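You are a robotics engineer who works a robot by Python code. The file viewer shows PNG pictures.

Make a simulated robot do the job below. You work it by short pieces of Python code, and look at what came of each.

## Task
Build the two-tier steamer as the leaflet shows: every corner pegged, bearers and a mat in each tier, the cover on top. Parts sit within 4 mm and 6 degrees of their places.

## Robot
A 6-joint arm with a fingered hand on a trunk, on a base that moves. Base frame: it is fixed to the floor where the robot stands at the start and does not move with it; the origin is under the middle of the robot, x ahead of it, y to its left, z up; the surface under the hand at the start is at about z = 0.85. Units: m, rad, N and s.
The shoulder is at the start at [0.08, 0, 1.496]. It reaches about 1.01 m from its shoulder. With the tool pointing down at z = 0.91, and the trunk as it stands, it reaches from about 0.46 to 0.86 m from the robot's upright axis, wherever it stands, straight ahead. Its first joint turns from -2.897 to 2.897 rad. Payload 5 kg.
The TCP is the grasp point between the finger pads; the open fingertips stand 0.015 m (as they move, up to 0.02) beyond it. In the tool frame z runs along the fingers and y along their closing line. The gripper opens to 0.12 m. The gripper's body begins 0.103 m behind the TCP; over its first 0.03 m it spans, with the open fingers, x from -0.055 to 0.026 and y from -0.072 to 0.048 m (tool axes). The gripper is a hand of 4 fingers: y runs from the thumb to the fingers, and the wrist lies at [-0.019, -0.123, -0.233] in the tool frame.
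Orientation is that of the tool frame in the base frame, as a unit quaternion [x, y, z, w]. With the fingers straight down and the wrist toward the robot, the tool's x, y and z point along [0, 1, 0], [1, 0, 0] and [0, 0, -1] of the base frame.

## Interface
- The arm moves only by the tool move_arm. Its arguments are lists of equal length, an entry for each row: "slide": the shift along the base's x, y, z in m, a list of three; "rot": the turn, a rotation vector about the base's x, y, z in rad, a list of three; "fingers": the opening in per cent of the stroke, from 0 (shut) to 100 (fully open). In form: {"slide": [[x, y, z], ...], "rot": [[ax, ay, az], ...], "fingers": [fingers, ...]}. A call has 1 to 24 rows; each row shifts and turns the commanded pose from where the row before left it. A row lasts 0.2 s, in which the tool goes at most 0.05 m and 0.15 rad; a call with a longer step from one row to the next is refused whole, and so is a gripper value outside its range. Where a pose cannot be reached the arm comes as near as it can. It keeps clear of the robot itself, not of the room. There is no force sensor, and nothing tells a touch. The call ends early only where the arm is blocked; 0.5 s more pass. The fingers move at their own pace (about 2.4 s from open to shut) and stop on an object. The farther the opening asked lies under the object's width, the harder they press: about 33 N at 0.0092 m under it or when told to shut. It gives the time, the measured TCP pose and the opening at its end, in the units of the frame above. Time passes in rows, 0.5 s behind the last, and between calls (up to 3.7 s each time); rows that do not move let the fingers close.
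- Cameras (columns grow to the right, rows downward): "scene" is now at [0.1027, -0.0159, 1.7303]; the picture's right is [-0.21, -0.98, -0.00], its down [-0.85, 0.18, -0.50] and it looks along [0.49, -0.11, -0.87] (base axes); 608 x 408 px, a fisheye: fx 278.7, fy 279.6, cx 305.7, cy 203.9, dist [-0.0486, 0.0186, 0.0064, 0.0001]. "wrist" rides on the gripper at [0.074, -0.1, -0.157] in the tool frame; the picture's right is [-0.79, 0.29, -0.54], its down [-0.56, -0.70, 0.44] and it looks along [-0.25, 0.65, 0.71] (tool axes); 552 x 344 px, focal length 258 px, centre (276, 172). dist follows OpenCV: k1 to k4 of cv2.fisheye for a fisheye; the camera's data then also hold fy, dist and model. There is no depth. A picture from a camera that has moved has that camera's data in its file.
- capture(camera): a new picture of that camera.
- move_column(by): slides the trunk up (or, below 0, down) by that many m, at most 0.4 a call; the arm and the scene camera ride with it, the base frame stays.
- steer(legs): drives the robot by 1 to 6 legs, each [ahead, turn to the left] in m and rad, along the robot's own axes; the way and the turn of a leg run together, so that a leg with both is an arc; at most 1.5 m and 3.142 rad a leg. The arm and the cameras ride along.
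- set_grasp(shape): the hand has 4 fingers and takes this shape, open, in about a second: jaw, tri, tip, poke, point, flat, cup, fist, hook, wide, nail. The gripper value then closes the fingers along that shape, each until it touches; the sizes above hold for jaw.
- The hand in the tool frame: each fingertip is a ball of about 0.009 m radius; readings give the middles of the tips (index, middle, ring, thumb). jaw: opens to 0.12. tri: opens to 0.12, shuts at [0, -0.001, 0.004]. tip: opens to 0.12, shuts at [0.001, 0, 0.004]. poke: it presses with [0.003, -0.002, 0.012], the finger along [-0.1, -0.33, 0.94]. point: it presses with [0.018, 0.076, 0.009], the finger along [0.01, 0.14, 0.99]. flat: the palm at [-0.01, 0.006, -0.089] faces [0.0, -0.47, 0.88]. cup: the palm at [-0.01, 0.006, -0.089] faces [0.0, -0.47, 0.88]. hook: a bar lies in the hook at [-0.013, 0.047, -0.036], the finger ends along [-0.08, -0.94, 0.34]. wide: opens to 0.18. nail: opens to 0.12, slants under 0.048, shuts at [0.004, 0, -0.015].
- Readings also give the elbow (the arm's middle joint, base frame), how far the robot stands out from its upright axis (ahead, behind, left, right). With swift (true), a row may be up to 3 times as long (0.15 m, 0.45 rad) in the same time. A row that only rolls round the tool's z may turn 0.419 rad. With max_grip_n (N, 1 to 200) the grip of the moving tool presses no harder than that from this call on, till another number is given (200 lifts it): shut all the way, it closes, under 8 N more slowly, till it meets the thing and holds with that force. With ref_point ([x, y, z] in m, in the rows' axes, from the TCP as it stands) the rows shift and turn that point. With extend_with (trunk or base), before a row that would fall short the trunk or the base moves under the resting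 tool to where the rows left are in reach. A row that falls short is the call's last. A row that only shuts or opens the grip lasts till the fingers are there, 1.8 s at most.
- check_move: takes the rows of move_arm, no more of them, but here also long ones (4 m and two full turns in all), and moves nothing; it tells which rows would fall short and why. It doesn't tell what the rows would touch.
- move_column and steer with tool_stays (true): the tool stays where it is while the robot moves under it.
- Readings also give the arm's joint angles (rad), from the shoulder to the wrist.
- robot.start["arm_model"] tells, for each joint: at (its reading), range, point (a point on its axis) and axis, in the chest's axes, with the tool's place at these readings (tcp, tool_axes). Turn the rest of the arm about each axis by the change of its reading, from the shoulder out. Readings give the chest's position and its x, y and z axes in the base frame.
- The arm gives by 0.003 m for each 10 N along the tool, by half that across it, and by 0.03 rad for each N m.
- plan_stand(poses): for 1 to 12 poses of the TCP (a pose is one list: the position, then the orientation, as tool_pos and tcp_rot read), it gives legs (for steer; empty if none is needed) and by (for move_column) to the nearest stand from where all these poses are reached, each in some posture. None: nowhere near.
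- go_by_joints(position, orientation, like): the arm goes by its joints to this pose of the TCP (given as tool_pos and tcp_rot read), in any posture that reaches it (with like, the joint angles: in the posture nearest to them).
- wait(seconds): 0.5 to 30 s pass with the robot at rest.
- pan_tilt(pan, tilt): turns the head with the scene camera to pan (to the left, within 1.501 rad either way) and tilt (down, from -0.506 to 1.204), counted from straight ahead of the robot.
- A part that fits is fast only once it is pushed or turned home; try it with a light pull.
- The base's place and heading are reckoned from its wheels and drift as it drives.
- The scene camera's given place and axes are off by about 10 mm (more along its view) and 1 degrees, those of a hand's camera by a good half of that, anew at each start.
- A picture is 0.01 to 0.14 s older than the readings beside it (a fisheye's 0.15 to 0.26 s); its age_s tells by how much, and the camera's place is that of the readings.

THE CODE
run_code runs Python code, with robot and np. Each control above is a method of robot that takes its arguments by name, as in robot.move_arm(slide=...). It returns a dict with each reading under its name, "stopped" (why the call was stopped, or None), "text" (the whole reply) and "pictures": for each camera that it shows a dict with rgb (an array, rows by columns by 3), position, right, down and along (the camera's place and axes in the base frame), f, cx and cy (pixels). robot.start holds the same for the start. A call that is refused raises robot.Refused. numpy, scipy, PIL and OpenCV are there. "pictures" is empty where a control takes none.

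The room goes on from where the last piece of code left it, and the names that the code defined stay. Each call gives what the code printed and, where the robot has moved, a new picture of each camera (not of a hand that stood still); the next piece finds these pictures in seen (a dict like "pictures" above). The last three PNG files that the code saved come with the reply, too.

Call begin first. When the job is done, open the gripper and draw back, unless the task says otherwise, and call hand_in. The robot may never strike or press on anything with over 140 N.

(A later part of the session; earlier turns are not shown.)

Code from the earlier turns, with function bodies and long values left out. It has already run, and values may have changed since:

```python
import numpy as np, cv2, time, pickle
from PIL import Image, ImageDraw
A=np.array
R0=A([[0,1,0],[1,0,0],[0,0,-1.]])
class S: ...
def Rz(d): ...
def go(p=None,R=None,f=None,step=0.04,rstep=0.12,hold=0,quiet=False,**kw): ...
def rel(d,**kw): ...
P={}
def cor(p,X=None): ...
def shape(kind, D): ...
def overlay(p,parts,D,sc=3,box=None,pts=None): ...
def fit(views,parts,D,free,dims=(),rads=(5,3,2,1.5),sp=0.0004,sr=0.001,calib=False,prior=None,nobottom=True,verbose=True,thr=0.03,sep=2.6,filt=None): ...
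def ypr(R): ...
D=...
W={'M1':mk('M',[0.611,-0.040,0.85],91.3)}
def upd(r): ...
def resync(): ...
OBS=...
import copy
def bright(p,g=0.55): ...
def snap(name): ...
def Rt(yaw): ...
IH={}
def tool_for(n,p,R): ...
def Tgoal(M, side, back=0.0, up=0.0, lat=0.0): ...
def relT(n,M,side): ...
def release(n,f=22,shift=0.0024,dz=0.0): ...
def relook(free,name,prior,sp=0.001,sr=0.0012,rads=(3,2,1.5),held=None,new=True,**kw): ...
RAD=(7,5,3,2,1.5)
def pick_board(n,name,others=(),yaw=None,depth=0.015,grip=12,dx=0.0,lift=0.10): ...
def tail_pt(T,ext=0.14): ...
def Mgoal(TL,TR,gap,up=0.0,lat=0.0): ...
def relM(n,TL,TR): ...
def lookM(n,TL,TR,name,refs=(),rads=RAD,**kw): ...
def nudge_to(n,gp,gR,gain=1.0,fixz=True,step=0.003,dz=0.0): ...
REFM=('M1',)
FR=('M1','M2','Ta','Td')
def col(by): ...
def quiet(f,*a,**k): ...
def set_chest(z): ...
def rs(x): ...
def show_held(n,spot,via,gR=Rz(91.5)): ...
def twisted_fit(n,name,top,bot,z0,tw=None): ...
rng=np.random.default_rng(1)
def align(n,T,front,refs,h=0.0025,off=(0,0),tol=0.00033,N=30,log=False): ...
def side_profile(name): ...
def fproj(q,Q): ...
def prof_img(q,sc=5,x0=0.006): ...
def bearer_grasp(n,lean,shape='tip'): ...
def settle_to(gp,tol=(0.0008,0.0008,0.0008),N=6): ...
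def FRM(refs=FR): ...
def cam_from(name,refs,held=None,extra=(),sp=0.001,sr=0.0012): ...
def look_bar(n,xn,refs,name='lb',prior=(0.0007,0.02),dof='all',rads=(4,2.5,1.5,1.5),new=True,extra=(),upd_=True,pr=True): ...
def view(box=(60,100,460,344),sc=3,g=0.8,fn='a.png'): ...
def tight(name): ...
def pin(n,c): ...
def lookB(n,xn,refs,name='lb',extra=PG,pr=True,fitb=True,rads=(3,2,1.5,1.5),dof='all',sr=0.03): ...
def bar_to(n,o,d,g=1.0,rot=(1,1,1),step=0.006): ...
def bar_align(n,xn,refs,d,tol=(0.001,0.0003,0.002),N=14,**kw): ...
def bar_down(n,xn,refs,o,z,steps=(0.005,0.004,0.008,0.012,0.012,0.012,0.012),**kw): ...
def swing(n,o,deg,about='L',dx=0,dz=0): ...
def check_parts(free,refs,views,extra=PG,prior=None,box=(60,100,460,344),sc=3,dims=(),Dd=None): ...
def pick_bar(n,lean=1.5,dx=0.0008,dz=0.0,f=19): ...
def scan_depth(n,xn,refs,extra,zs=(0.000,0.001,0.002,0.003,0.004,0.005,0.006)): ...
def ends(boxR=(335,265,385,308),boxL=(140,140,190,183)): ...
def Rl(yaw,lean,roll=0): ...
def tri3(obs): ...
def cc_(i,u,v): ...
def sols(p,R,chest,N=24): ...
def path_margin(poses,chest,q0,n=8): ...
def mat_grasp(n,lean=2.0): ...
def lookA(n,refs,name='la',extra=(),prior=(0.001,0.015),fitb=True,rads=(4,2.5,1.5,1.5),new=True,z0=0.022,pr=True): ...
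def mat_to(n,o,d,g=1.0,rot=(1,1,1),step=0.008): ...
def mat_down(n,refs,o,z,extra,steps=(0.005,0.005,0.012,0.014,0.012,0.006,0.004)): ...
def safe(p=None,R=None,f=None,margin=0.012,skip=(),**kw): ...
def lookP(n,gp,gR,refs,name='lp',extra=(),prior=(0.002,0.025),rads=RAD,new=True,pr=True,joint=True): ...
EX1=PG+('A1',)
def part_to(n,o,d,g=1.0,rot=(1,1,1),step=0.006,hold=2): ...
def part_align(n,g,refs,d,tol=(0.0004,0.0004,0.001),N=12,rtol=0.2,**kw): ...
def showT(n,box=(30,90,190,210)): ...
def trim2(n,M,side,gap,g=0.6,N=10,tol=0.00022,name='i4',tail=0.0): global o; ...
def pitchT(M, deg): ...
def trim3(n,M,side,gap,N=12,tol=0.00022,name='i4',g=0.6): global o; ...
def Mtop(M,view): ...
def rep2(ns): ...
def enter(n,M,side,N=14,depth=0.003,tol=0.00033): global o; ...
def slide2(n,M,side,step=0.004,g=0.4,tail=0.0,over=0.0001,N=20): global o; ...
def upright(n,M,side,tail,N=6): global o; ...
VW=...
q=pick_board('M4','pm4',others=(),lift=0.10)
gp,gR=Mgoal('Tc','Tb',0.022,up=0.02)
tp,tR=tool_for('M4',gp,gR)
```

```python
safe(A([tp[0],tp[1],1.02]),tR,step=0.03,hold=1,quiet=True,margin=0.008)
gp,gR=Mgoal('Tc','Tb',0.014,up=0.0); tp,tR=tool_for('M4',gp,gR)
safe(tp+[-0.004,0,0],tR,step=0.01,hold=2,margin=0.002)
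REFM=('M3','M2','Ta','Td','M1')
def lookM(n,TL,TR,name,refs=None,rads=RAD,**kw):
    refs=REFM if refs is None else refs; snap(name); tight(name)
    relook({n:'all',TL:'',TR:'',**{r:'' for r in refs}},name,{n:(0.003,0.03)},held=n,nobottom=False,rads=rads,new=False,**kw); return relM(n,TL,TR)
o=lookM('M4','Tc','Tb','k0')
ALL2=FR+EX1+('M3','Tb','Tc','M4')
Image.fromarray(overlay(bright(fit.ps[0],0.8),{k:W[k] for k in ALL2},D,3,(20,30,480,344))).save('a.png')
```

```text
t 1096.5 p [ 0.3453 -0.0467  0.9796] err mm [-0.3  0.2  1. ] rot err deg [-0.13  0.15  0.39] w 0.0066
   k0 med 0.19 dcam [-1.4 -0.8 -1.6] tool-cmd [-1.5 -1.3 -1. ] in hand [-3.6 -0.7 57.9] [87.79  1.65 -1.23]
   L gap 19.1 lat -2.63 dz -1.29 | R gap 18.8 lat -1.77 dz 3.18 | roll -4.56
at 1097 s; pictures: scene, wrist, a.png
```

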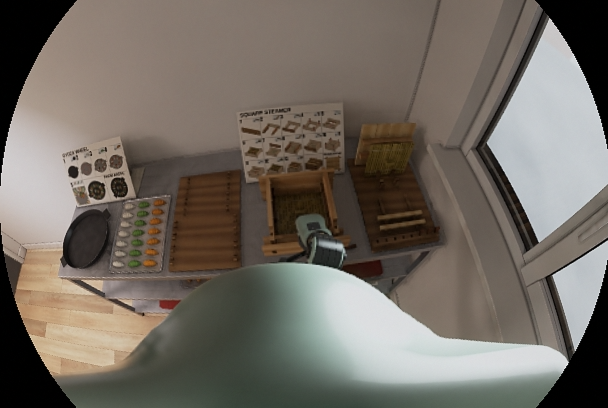

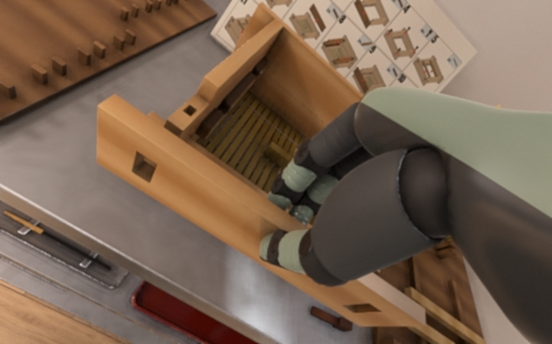

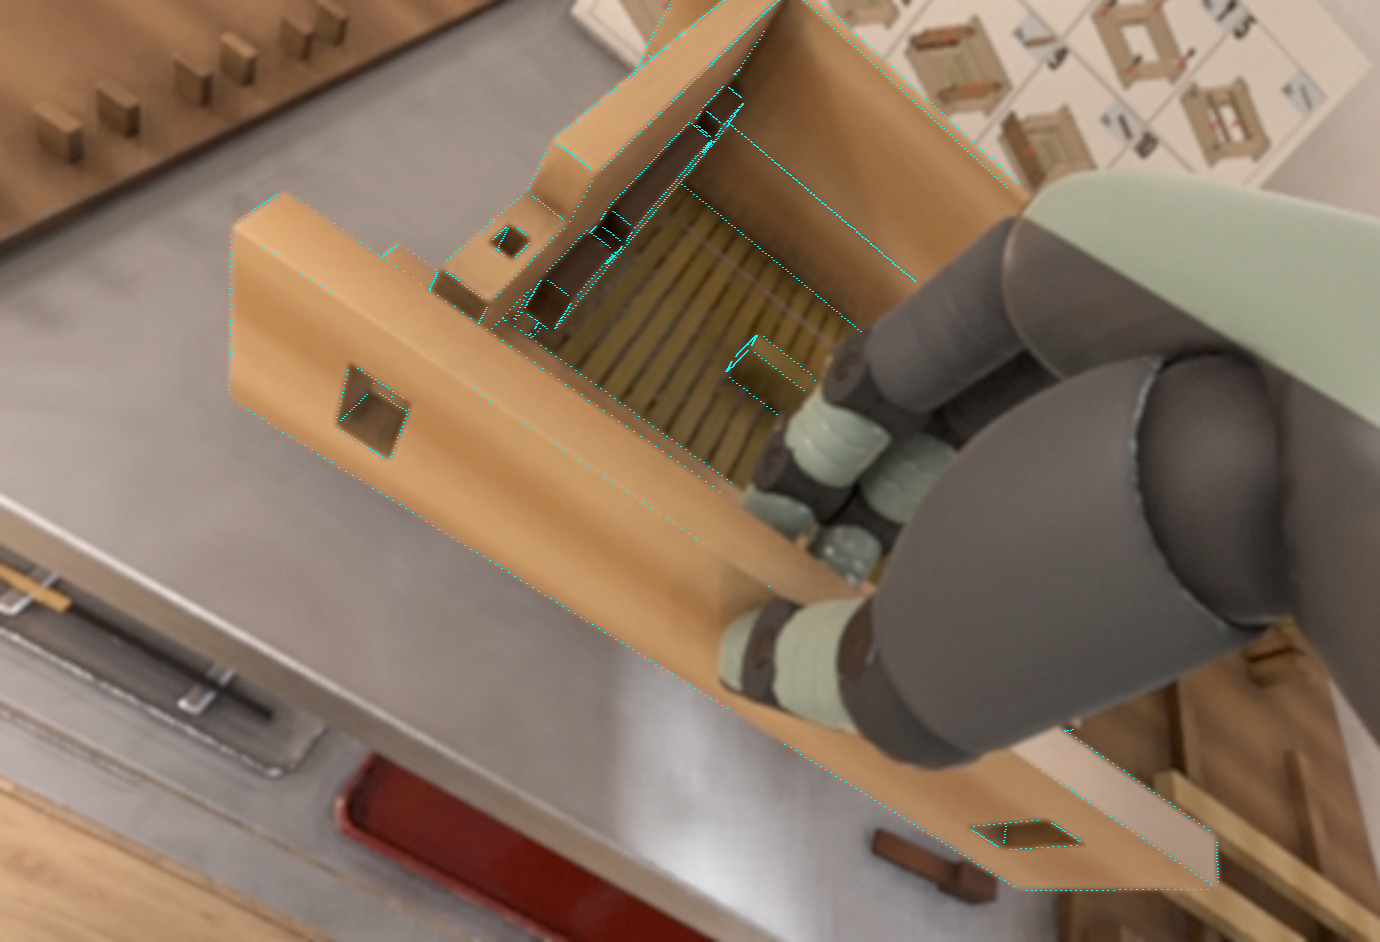

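```python
import inspect,time
print(REFM,FR,S.f,S.w,S.cp)
for i in range(3):
    nudge_to('M4',*Mgoal('Tc','Tb',0.014,0.001),gain=0.8); o=lookM('M4','Tc','Tb','k1')
Image.fromarray(overlay(bright(cor('k1'),0.8),{k:W[k] for k in ('M4','Tc','Tb','M3','M2','Ta','Td','M1')},D,2,(0,0,552,344))).save('a.png')
```

```text
('M3', 'M2', 'Ta', 'Td', 'M1') ('M1', 'M2', 'Ta', 'Td') 0.0 0.0066 [ 0.3456 -0.0469  0.9786]
   k1 med 0.23 dcam [-1.5 -0.7 -0.1] tool-cmd [-0.9 -1.1 -1.2] in hand [-2.9 -1.1 57.8] [86.8   0.98 -0.21]
   L gap 12.3 lat -0.77 dz 1.31 | R gap 16.4 lat 0.08 dz -0.45 | roll 0.19
   k1 med 0.21 dcam [-1.4 -0.9 -0.9] tool-cmd [-0.8 -1.4 -1.5] in hand [-3.  -1.1 57.8] [86.83  1.03 -0.2 ]
   L gap 13.6 lat -0.95 dz 0.36 | R gap 14.2 lat -0.05 dz 0.89 | roll -0.07
   k1 med 0.21 dcam [-1.5 -0.8 -1. ] tool-cmd [-0.8 -1.8 -1.9] in hand [-2.9 -1.1 57.7] [86.8   0.96 -0.22]
   L gap 13.7 lat -0.95 dz 0.45 | R gap 14.4 lat -0.05 dz 0.74 | roll -0.08
at 1099 s; pictures: scene, wrist, a.png
```

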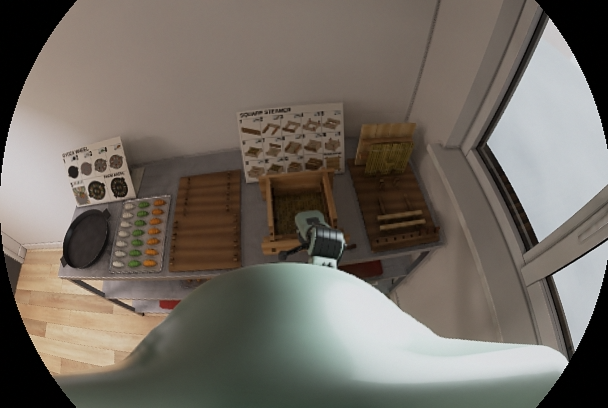

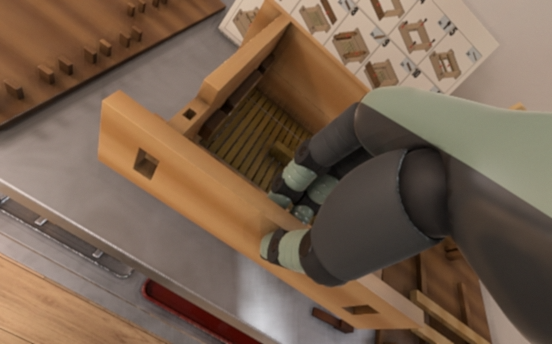

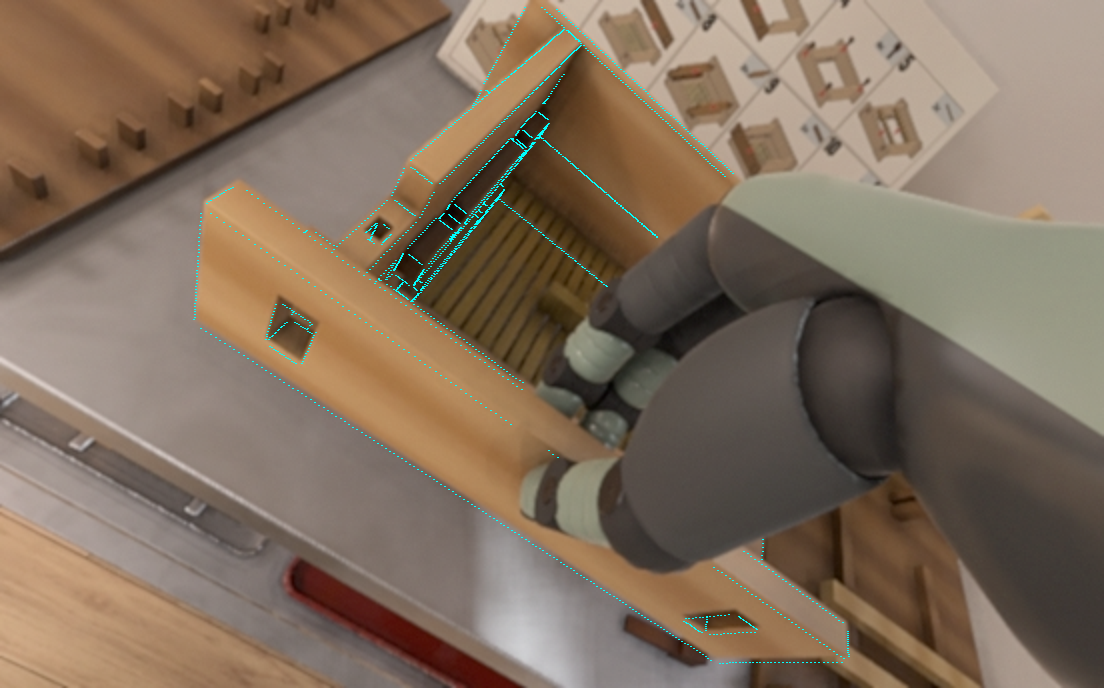

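```python
print({k:round(v*1e3,2) for k,v in D.items()})
print(shape('M',D))
def goalY(gapL,yaw,latL=0.0,up=0.0005):
    a=tail_pt('Tc'); b=tail_pt('Tb'); ex=a-b; y=np.degrees(np.arctan2(ex[1],ex[0]))+yaw; R=Rz(y)
    p=a+R@A([-0.105+latL,gapL+0.007,up-0.035]); p[2]=0.9207+up
    return p,R
p,R=goalY(0.003,-1.5); m0=copy.deepcopy(W['M4']); W['M4']['p'],W['M4']['R']=p,R; relM('M4','Tc','Tb'); W['M4']=m0
for i in range(3):
    nudge_to('M4',*goalY(0.003,-1.5),gain=0.85); o=lookM('M4','Tc','Tb','k2')
```

```text
{'ML': 280.0, 'Mt': 14.0, 'H': 70.0, 'c': 105.0, 'mw': 15.0, 'mh': 31.0, 'mz': 35.0, 'TL': 196.0, 'Tt': 14.0, 'tl': 42.0, 'tw': 14.0, 'th': 30.0, 'tz': 35.0, 'h0': 14.5, 'h1': 25.5, 'hw': 7.0, 'LL': 180.0, 'Ld': 11.8, 'Lz0': 0.0, 'Lz1': 18.7, 'nc': 50.0, 'nw': 17.0, 'nz': 10.0, 'BL': 195.0, 'Bw': 16.0, 'Bh': 12.0, 'Pw': 18.0, 'Pt': 10.0, 'Ph': 18.0, 'PL': 54.0, 'Sw': 6.0, 'St': 10.0, 'sH': 20.0, 'bev': 0.15, 'Aa': 187.5, 'Ab': 187.0, 'At': 4.0, 'Ahl': 35.0, 'Ahw': 12.5, 'Ahh': 22.0, 'Ca': np.float64(230.92), 'Cb': np.float64(230.28), 'Ct': np.float64(12.09), 'Cl': np.float64(218.0), 'Cw': np.float64(18.43), 'Ch': np.float64(25.42), 'Cc': np.float64(39.69)}
([array([[-0.14 , -0.007,  0.   ],
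       [ 0.14 ,  0.007,  0.07 ]])], [array([[-0.1125, -0.007 ,  0.0195],
       [-0.0975,  0.007 ,  0.0505]]), array([[ 0.0975, -0.007 ,  0.0195],
       [ 0.1125,  0.007 ,  0.0505]])])
   L gap 3.0 lat -0.00 dz 0.50 | R gap 8.5 lat 0.83 dz 0.50 | roll 0.00
   k2 med 0.19 dcam [-1.  -1.1 -0.5] tool-cmd [-1.1 -1.1 -1.9] in hand [-2.9 -1.1 57.7] [86.81  0.95 -0.23]
   L gap 5.3 lat 0.68 dz 1.26 | R gap 9.1 lat 1.54 dz -0.12 | roll -0.14
   k2 med 0.21 dcam [-1.2 -1.4 -0.8] tool-cmd [-1.3 -0.9 -1.6] in hand [-2.8 -1.1 57.7] [86.79  0.89 -0.21]
   L gap 3.3 lat 0.31 dz 0.83 | R gap 9.1 lat 1.13 dz 0.86 | roll -0.10
   k2 med 0.19 dcam [-1.5 -0.7 -1. ] tool-cmd [-1.3 -1.7 -1.3] in hand [-2.9 -1.1 57.7] [86.8   0.93 -0.22]
   L gap 2.9 lat -0.79 dz 0.84 | R gap 8.6 lat 0.04 dz 0.95 | roll -0.13
at 1101 s; pictures: scene, wrist
```

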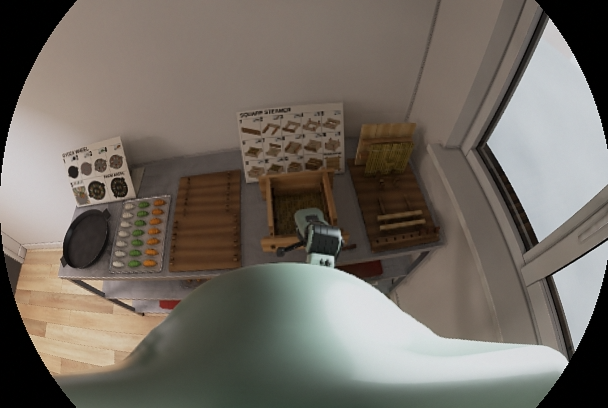

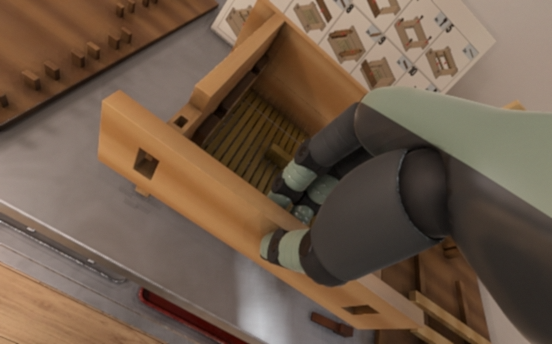

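```python
def lM(name='k3'):
    return quiet(lookM,'M4','Tc','Tb',name)
def prM(o,tag=''): print('  ',tag,'L gap %.1f lat %.2f dz %.2f | R gap %.1f lat %.2f dz %.2f | roll %.2f'%(*o['L']*1e3,*o['R']*1e3,o['roll']),'dcam',np.round(fit.dv[0,:3]*1e3,1),'ih',np.round(IH['M4'][0]*1e3,1),np.round(ypr(R0@IH['M4'][1]),2))
def trimM(key,gap,lat=0.0,dz=0.0,N=12,tol=0.00022):
    o=lM(); hist=[]
    for i in range(N):
        Rm=Rz(ypr(W['M4']['R'])[0]); e=A([o[key][1]-lat,o[key][0]-gap])
        if abs(e[0])<tol and abs(e[1])<0.0012: break
        hist.append((Rm.T@S.cp)[:2]-e); t=np.mean(hist[-6:],0)+(rng.normal(0,0.00012,2) if len(hist)>3 else 0)
        go(Rm@np.r_[t,S.cp[2]],step=0.003,hold=1,quiet=True); o=lM(); prM(o,i)
    for i in range(2):
        e=o[key][2]-dz
        if abs(e)<0.00015: break
        col(-e); o=lM(); prM(o,'z')
    return o
o=trimM('L',0.002)
```

```text
   0 L gap 2.7 lat -0.16 dz 0.80 | R gap 8.4 lat 0.66 dz 1.25 | roll -0.06 dcam [-1.9 -0.4 -0.4] ih [-2.9 -1.1 57.7] [86.79  0.95 -0.2 ]
   z L gap 3.1 lat -0.57 dz 0.14 | R gap 7.2 lat 0.29 dz 0.26 | roll -0.39 dcam [-1.8 -0.6 -0.8] ih [-3.  -0.9 57.8] [87.19  0.86 -0.5 ]
at 1103 s; pictures: scene, wrist
```

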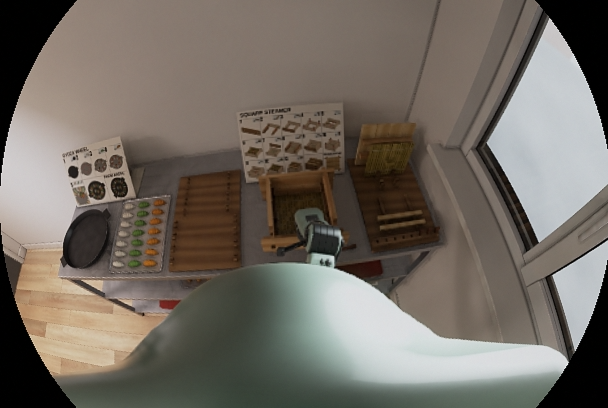

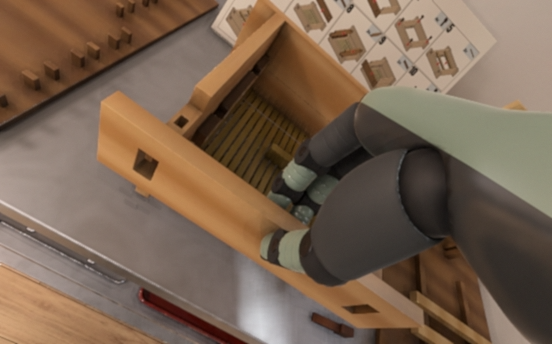

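```python
for i in range(5):
    o=lM(); prM(o,i)
Image.fromarray(overlay(bright(fit.ps[0],0.8),{k:W[k] for k in ('M4','Tc','Tb','M3','M2','Ta','Td','M1')},D,5,(90,80,260,220))).save('a.png')
Image.fromarray(overlay(bright(fit.ps[0],0.8),{k:W[k] for k in ('M4','Tc','Tb','M3','M2','Ta','Td','M1')},D,6,(300,250,450,344))).save('b.png')
```

```text
0 L gap 3.0 lat -0.55 dz 0.09 | R gap 7.2 lat 0.31 dz 0.21 | roll -0.39 dcam [-1.7 -0.6 -0.8] ih [-3.  -0.9 57.8] [87.19  0.86 -0.51]
   1 L gap 3.0 lat -0.55 dz 0.12 | R gap 7.2 lat 0.31 dz 0.20 | roll -0.40 dcam [-1.7 -0.6 -0.8] ih [-3.  -0.9 57.8] [87.19  0.86 -0.51]
   2 L gap 3.0 lat -0.53 dz 0.10 | R gap 7.2 lat 0.33 dz 0.18 | roll -0.40 dcam [-1.7 -0.6 -0.8] ih [-3.  -0.9 57.8] [87.19  0.86 -0.51]
   3 L gap 3.0 lat -0.55 dz 0.12 | R gap 7.1 lat 0.31 dz 0.16 | roll -0.39 dcam [-1.7 -0.6 -0.8] ih [-3.  -0.9 57.8] [87.19  0.85 -0.51]
   4 L gap 2.9 lat -0.52 dz -0.04 | R gap 7.0 lat 0.34 dz 0.07 | roll -0.41 dcam [-1.6 -0.6 -1. ] ih [-3.  -0.9 57.8] [87.19  0.86 -0.52]
at 1103 s; pictures: a.png, b.png
```

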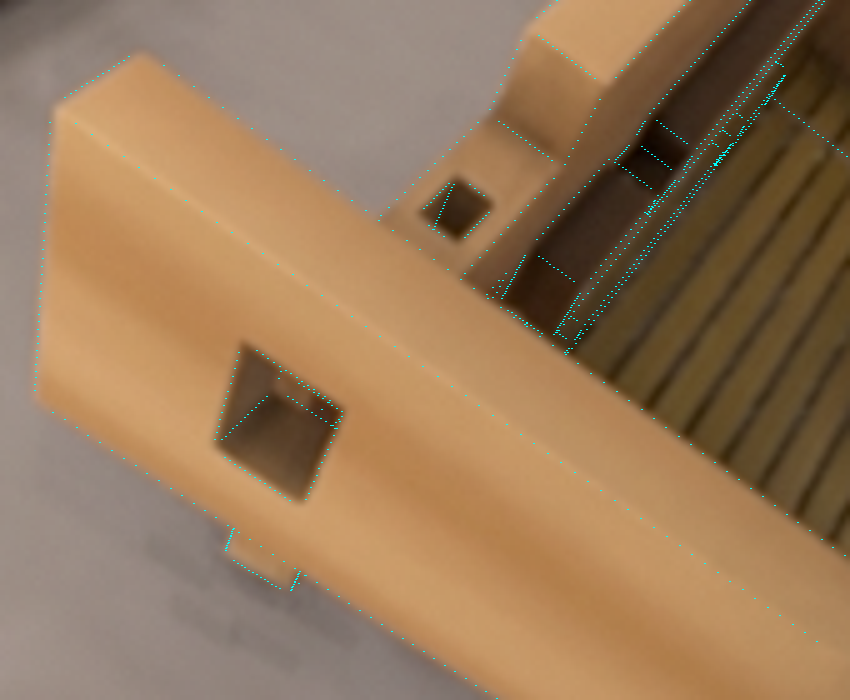

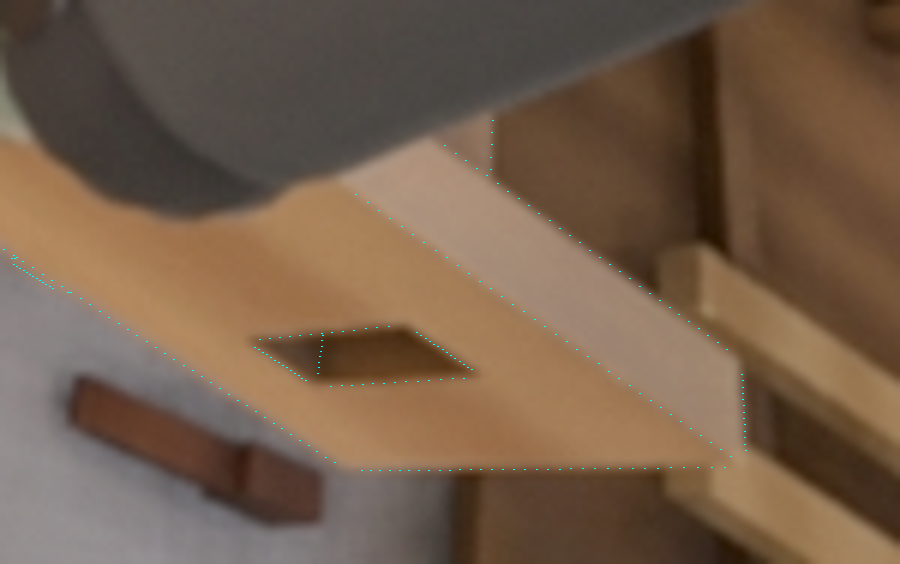

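```python
col(-0.0003); o=lM(); prM(o)
o=trimM('L',0.0015,dz=-0.0003)
```

```text
L gap 3.1 lat -0.56 dz -0.34 | R gap 7.3 lat 0.29 dz -0.21 | roll -0.40 dcam [-1.2 -1.6 -0.5] ih [-3.  -0.9 57.8] [87.18  0.9  -0.54]
   0 L gap 2.0 lat 0.13 dz -3.41 | R gap 4.9 lat 0.98 dz 0.28 | roll 0.26 dcam [-1.7 -1.  -0.7] ih [-3.8 -1.5 58. ] [87.56  1.87  0.14]
   z L gap 2.2 lat 0.07 dz -0.48 | R gap 5.0 lat 0.91 dz 3.78 | roll 0.27 dcam [-1.8 -1.  -0.8] ih [-3.8 -1.6 58. ] [87.61  1.95  0.16]
   z L gap 2.2 lat 0.08 dz 0.19 | R gap 5.0 lat 0.92 dz 4.10 | roll 0.30 dcam [-2.2 -0.8 -0.9] ih [-3.8 -1.6 58. ] [87.6   1.95  0.19]
at 1105 s; pictures: scene, wrist
```

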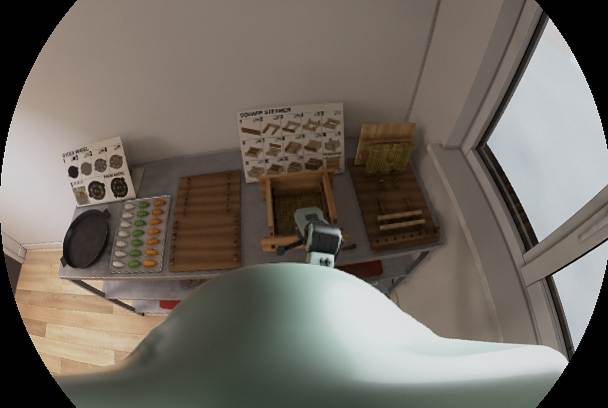

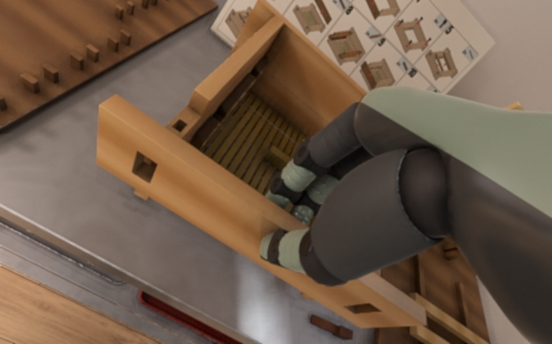

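```python
print(S.ft,S.w,S.r['shape'])
for k in ('k0','k1','k2','k3'): print(k,P[k]['ft'].ravel(),P[k]['w'])
for i in range(4):
    upd(robot.wait(seconds=1.0)); o=lM(); prM(o,i)
print(S.ft.ravel())
Image.fromarray(overlay(bright(fit.ps[0],0.8),{k:W[k] for k in ('M4','Tc','Tb','M3','M2','Ta','Td','M1')},D,6,(220,130,380,310))).save('a.png')
```

```text
[[ 0.0108  0.0123  0.0049]
 [-0.0109  0.0114  0.0039]
 [-0.0331 -0.0051 -0.077 ]
 [ 0.0003 -0.0171  0.0043]] 0.0054 tri
k0 [ 0.0109  0.0106  0.004  -0.0114  0.0098  0.004  -0.0331 -0.0051 -0.077   0.0004 -0.0166  0.0036] 0.0066
k1 [ 0.0107  0.0125  0.0048 -0.0109  0.0114  0.0039 -0.0331 -0.0051 -0.077  -0.0005 -0.016   0.0041] 0.007
k2 [ 0.0107  0.0125  0.0048 -0.0109  0.0114  0.0039 -0.0331 -0.0051 -0.077  -0.0005 -0.016   0.0041] 0.007
k3 [ 0.0108  0.0123  0.0049 -0.0109  0.0114  0.0039 -0.0331 -0.0051 -0.077   0.0003 -0.0171  0.0043] 0.0054
   0 L gap 2.1 lat 0.11 dz 0.13 | R gap 4.9 lat 0.95 dz 4.00 | roll 0.27 dcam [-2.2 -0.8 -0.9] ih [-3.8 -1.6 58. ] [87.61  1.95  0.16]
   1 L gap 2.2 lat 0.07 dz 0.13 | R gap 5.0 lat 0.91 dz 4.06 | roll 0.28 dcam [-2.2 -0.8 -0.9] ih [-3.8 -1.6 58. ] [87.61  1.95  0.17]
   2 L gap 1.8 lat 0.12 dz 0.51 | R gap 5.6 lat 0.96 dz 3.99 | roll 0.18 dcam [-2.2 -0.8 -0.8] ih [-3.6 -1.5 58. ] [87.34  1.83  0.07]
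   3 L gap 1.6 lat 0.18 dz 0.41 | R gap 5.8 lat 1.01 dz 4.05 | roll 0.16 dcam [-2.2 -0.8 -0.8] ih [-3.6 -1.5 58. ] [87.23  1.87  0.04]
[ 0.0108  0.0123  0.0049 -0.0109  0.0114  0.0039 -0.0331 -0.0051 -0.077   0.0003 -0.0171  0.0043]
at 1109 s; pictures: scene, wrist, a.png
```

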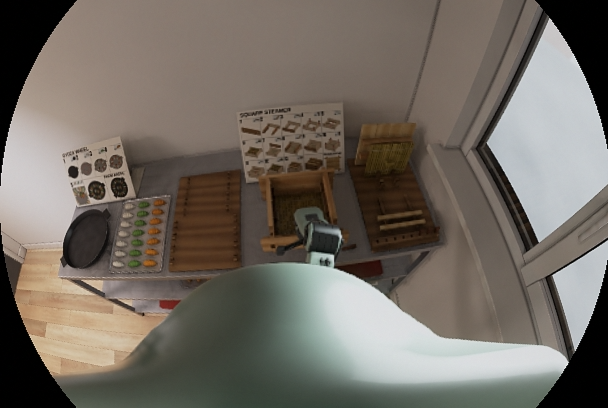

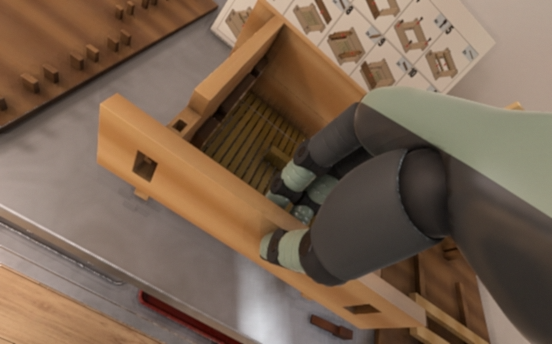

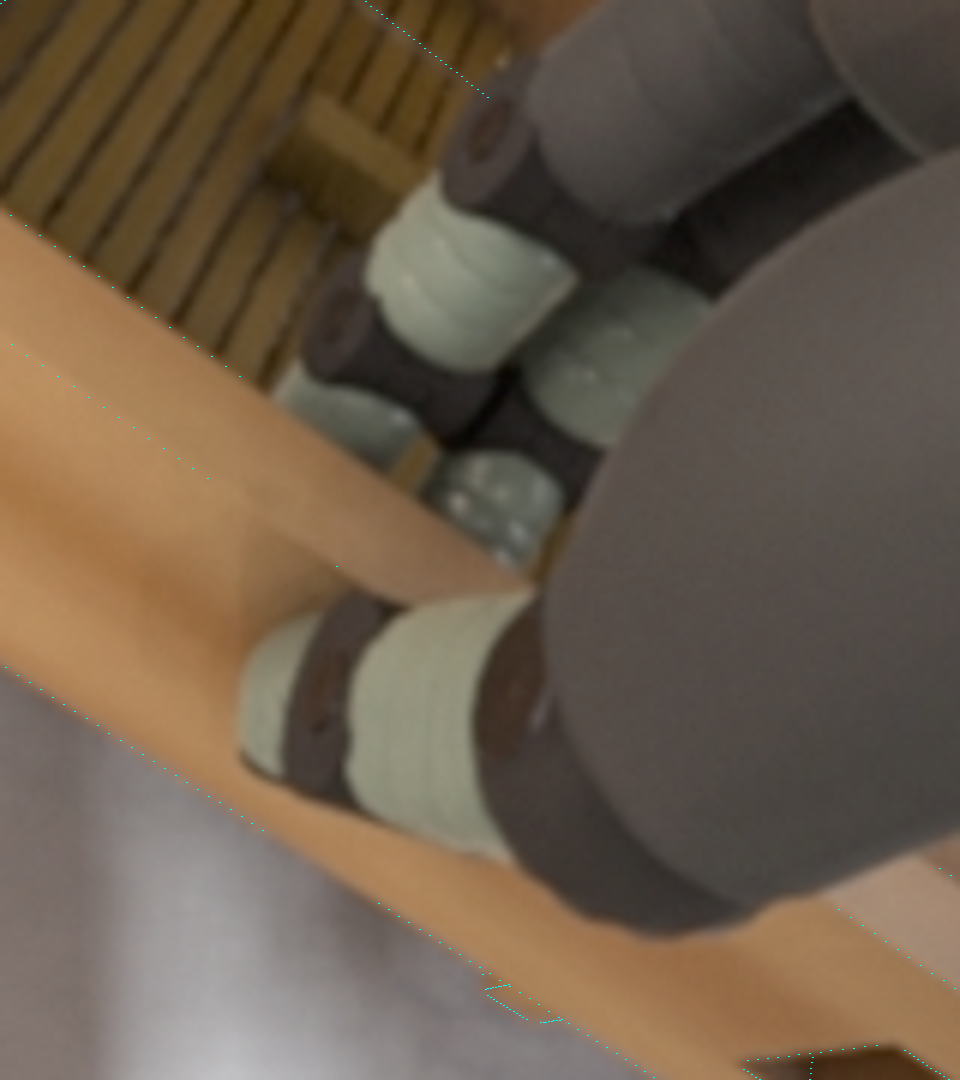

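```python
def errL(o): return o['L'][1],o['L'][2]+0.00035,o['R'][2]-o['L'][2],o['R'][0]-o['L'][0]
def enterL(N=25,gap0=0.0014,depth=0.003):
    global o
    o=lM(); hist=[]
    for i in range(N):
        la,dz,tilt,yw=errL(o); g=o['L'][0]; Rm=Rz(ypr(W['M4']['R'])[0])
        if g<-depth: return True
        if g>0.0002 and (abs(tilt)>0.0015 or abs(o['roll'])>0.6 or not 0.004<yw<0.008):
            p,R=goalY(0.002,-1.5,up=-0.0003); nudge_to('M4',p,R,gain=0.9); hist=[]; tag='rot'
        elif g>0.0002 and abs(dz)>0.00028: col(-dz); tag='z'; hist=[]
        elif g>0.0002 and (abs(la)>0.00028 or g>gap0+0.0008):
            hist.append((Rm.T@S.cp)[:2]-A([la,g-gap0])); t=np.mean(hist[-6:],0)+(rng.normal(0,0.00012,2) if len(hist)>3 else 0)
            go(Rm@np.r_[t,S.cp[2]],step=0.003,hold=1,quiet=True); tag='lat'
        else:
            go(S.cp+Rm@A([-0.3*la,-0.002,0]),step=0.002,hold=1,quiet=True); hist=[]; tag='adv'
        o=lM(); prM(o,tag)
        if tag=='adv' and o['L'][0]>g-0.0005 and g<0.0008: print('no progress'); return False
    return False
ok=enterL(); print(ok)
```

```text
rot L gap 1.8 lat -1.21 dz 0.27 | R gap 7.6 lat -0.39 dz 0.81 | roll 0.10 dcam [-1.6 -1.  -0.6] ih [-3.6 -1.6 58. ] [87.21  1.9   0.08]
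   z L gap 1.5 lat -1.33 dz -0.29 | R gap 7.1 lat -0.51 dz 0.24 | roll 0.11 dcam [-1.7 -0.8 -0.9] ih [-3.6 -1.6 58. ] [87.22  1.9   0.09]
   lat L gap 2.4 lat 0.51 dz -0.16 | R gap 8.1 lat 1.33 dz 0.53 | roll 0.13 dcam [-1.1 -0.6 -1. ] ih [-3.6 -1.6 58. ] [87.23  1.88  0.12]
   lat L gap 2.2 lat 0.42 dz 0.21 | R gap 7.9 lat 1.25 dz 0.89 | roll 0.11 dcam [-1.1 -0.7 -0.7] ih [-3.6 -1.6 58. ] [87.24  1.88  0.11]
   z L gap 1.8 lat -0.47 dz -0.55 | R gap 7.6 lat 0.35 dz -0.05 | roll 0.12 dcam [-1.4 -1.5 -0.3] ih [-3.6 -1.6 58. ] [87.22  1.9   0.12]
   lat L gap 1.5 lat 0.91 dz -1.20 | R gap 7.3 lat 1.73 dz -0.86 | roll 0.10 dcam [-2.1 -0.6 -0.6] ih [-3.6 -1.6 58. ] [87.22  1.86  0.13]
   z L gap 1.7 lat 0.88 dz -0.24 | R gap 7.5 lat 1.70 dz 0.37 | roll 0.09 dcam [-1.5 -0.4 -0.6] ih [-3.6 -1.6 58. ] [87.21  1.9   0.08]
   lat L gap 0.8 lat -0.23 dz -0.39 | R gap 6.5 lat 0.59 dz 0.24 | roll 0.07 dcam [-0.7 -0.6 -0.8] ih [-3.7 -1.6 58. ] [87.22  1.92  0.08]
   adv L gap -1.3 lat -0.70 dz -0.14 | R gap 4.3 lat 0.12 dz 0.31 | roll 0.09 dcam [-1.5 -1.6 -0.7] ih [-3.7 -1.6 58. ] [87.24  1.86  0.04]
   adv L gap -3.6 lat 0.30 dz 0.19 | R gap 2.2 lat 1.12 dz 0.67 | roll 0.18 dcam [-1.2 -0.1 -0.9] ih [-3.7 -1.6 58. ] [87.22  1.85  0.09]
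True
at 1115 s; pictures: scene, wrist
```

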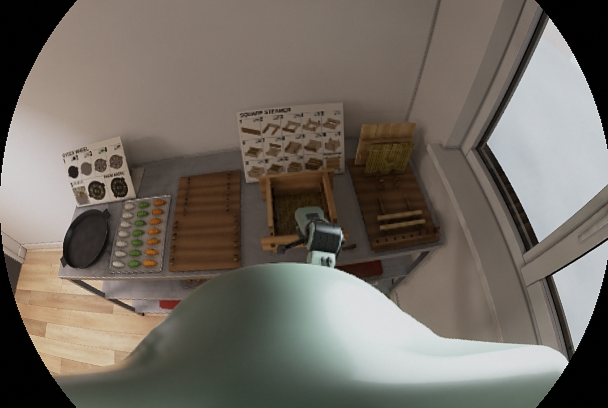

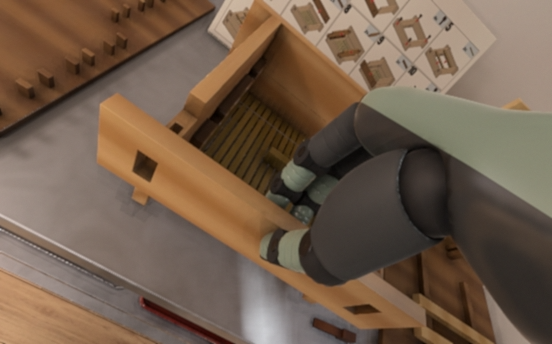

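```python
def upper_moved(name,free=('Tc','M3','Tb')):
    W2=copy.deepcopy({k:W[k] for k in ('M1','M2','Ta','Td','M3','Tb','Tc','M4','P1','P2','P3','P4')})
    fit([dict(fit.ps[0])],W2,D,{**{k:[0,1,5] for k in free},'M2':'','Td':'','M1':'','Ta':''},rads=(5,3,2,1.5),sp=0.0005,sr=0.0005,verbose=False,nobottom=True,prior={k:(0.003,0.02) for k in free})
    for k in free: print('   ',k,np.round((W2[k]['p']-W[k]['p'])*1e3,2),np.round(ypr(W2[k]['R'])[0]-ypr(W[k]['R'])[0],2),end=';')
    print(' cam',np.round(fit.dv[0,:3]*1e3,1)); return W2
o=lM(); prM(o); q=fit.ps[0]
Image.fromarray(overlay(bright(q,0.8),{k:W[k] for k in ('M4','Tc','Tb','M3','M2','Ta','Td','M1')},D,5,(90,0,330,220))).save('a.png')
W2=upper_moved('k3')
```

```text
L gap -3.6 lat 0.31 dz 0.21 | R gap 2.2 lat 1.13 dz 0.70 | roll 0.17 dcam [-1.2 -0.1 -0.9] ih [-3.7 -1.6 58. ] [87.22  1.85  0.08]
    Tc [-0.07 -0.29  0.  ] -0.05;    M3 [-0.77  0.47  0.  ] -0.16;    Tb [ 0.01 -0.28  0.  ] 0.12; cam [-0.  -0.2 -0.1]
at 1115 s; pictures: a.png
```

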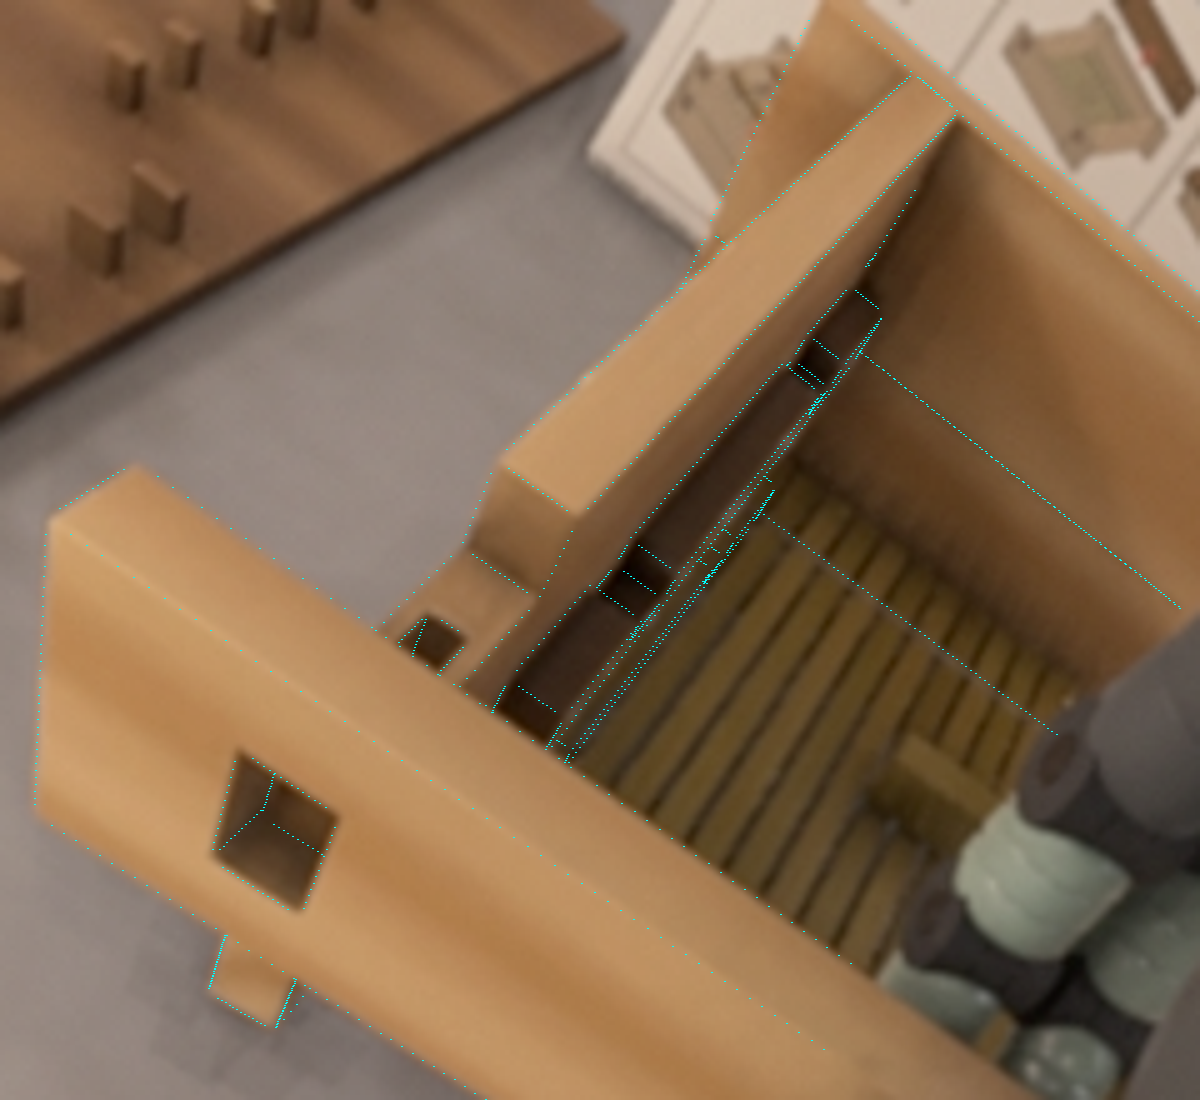

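```python
def lM2(name='k4'):
    snap(name); tight(name)
    quiet(relook,{'M4':'all','Tc':[0,1,5],'Tb':'',**{r:'' for r in REFM}},name,{'M4':(0.003,0.03),'Tc':(0.0003,0.003)},held='M4',nobottom=False,rads=RAD,new=False)
    return quiet(relM,'M4','Tc','Tb')
Tc0=copy.deepcopy(W['Tc']); Tb0=copy.deepcopy(W['Tb']); M30=copy.deepcopy(W['M3'])
def enterR(N=20,gap0=0.0012,depth=0.003):
    global o
    o=lM2(); hist=[]
    for i in range(N):
        la,dz,g=o['R'][1],o['R'][2]+0.0003,o['R'][0]; Rm=Rz(ypr(W['M4']['R'])[0])
        if g<-depth: return True
        if g>0.0002 and abs(dz)>0.0003: col(-dz); tag='z'; hist=[]
        elif g>0.0002 and (abs(la)>0.00028 or g>gap0+0.0008):
            hist.append((Rm.T@S.cp)[:2]-A([la,g-gap0])); t=np.mean(hist[-6:],0)+(rng.normal(0,0.00012,2) if len(hist)>3 else 0)
            go(Rm@np.r_[t,S.cp[2]],step=0.003,hold=1,quiet=True); tag='lat'
        else:
            go(S.cp+Rm@A([-0.3*la,-0.002,0]),step=0.002,hold=1,quiet=True); hist=[]; tag='adv'
        o=lM2(); prM(o,tag); print('        Tc tail',np.round((tail_pt('Tc')-(Tc0['p']+Tc0['R']@A([0.14,0,0.035])))*1e3,2))
        if tag=='adv' and o['R'][0]>g-0.0005 and g<0.0008: print('no progress'); return False
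    return False
ok=enterR(); print(ok)
```

```text
z L gap -4.2 lat 0.02 dz 0.49 | R gap 2.3 lat 0.59 dz -0.46 | roll -0.31 dcam [-1.2 -0.2 -0.6] ih [-3.5 -1.2 57.8] [86.98  1.43 -0.38]
        Tc tail [ 0.16 -0.22  0.  ]
   lat L gap -6.1 lat -0.05 dz 0.25 | R gap 0.5 lat -0.09 dz -1.81 | roll -0.35 dcam [-1.9 -0.5 -0.7] ih [-3.2 -1.2 57.9] [86.95  1.11 -0.35]
        Tc tail [ 0.24 -0.82  0.  ]
   z L gap -6.7 lat 0.06 dz 0.17 | R gap 0.3 lat -0.56 dz 0.62 | roll -0.34 dcam [-1.1 -0.7 -1.1] ih [-3.9 -1.2 57.8] [86.85  1.81 -0.4 ]
        Tc tail [ 0.15 -1.39  0.  ]
   z L gap -6.7 lat 0.06 dz 0.22 | R gap 0.1 lat -0.64 dz -0.23 | roll -0.42 dcam [-1.3 -0.9 -1.1] ih [-3.7 -1.2 57.8] [86.95  1.58 -0.42]
        Tc tail [ 0.06 -1.49  0.  ]
   adv L gap -8.5 lat 0.25 dz 0.10 | R gap -1.5 lat -0.76 dz -0.31 | roll -0.15 dcam [-1.4 -1.1 -1.1] ih [-3.9 -1.3 57.9] [86.92  1.59 -0.21]
        Tc tail [-0.01 -1.79  0.  ]
   adv L gap -11.5 lat 0.49 dz -0.43 | R gap -2.3 lat -0.96 dz -0.48 | roll -0.27 dcam [-1.3 -1.7 -1.1] ih [-4.1 -1.3 57.7] [86.37  1.73 -0.34]
        Tc tail [ 0.05 -2.15  0.  ]
   adv L gap -12.7 lat 0.51 dz -0.17 | R gap -5.8 lat -0.50 dz -0.78 | roll -0.33 dcam [-1.  -1.2 -1.5] ih [-4.1 -1.3 57.7] [87.02  1.57 -0.41]
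        Tc tail [-0.21 -1.8   0.  ]
True
at 1119 s; pictures: scene, wrist
```

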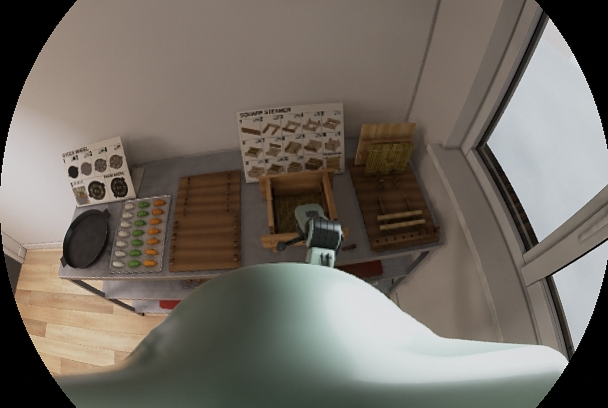

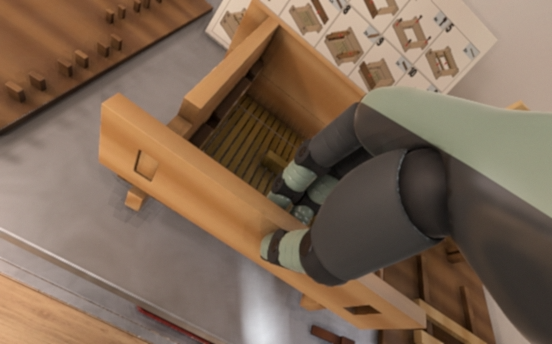

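```python
o=lM2(); prM(o); q=fit.ps[0]
Wv={k:W[k] for k in ('M4','Tc','Tb','M3','M2','Ta','Td','M1')}
Image.fromarray(np.hstack([overlay(bright(q,0.7),Wv,D,6,(330,250,440,344)),np.array(Image.fromarray(bright(q,0.7)['rgb'][250:344,330:440]).resize((660,564),Image.BICUBIC))])).save('a.png')
Image.fromarray(overlay(bright(q,0.8),Wv,D,3,(90,0,420,230))).save('b.png')
W2=upper_moved('k4')
s=seen['scene']['rgb']; Image.fromarray(s[150:280,240:370]).resize((1040,1040),Image.BICUBIC).save('c.png')
```

```text
L gap -12.8 lat 0.47 dz -0.22 | R gap -5.8 lat -0.46 dz -0.83 | roll -0.33 dcam [-1.  -1.1 -1.6] ih [-4.1 -1.3 57.7] [87.02  1.56 -0.4 ]
    Tc [-0.17 -0.09  0.  ] -0.0;    M3 [-0.71 -0.16  0.  ] -0.08;    Tb [-0.   -0.03  0.  ] 0.06; cam [-0.  -0.1 -0.1]
at 1119 s; pictures: a.png, b.png, c.png
```

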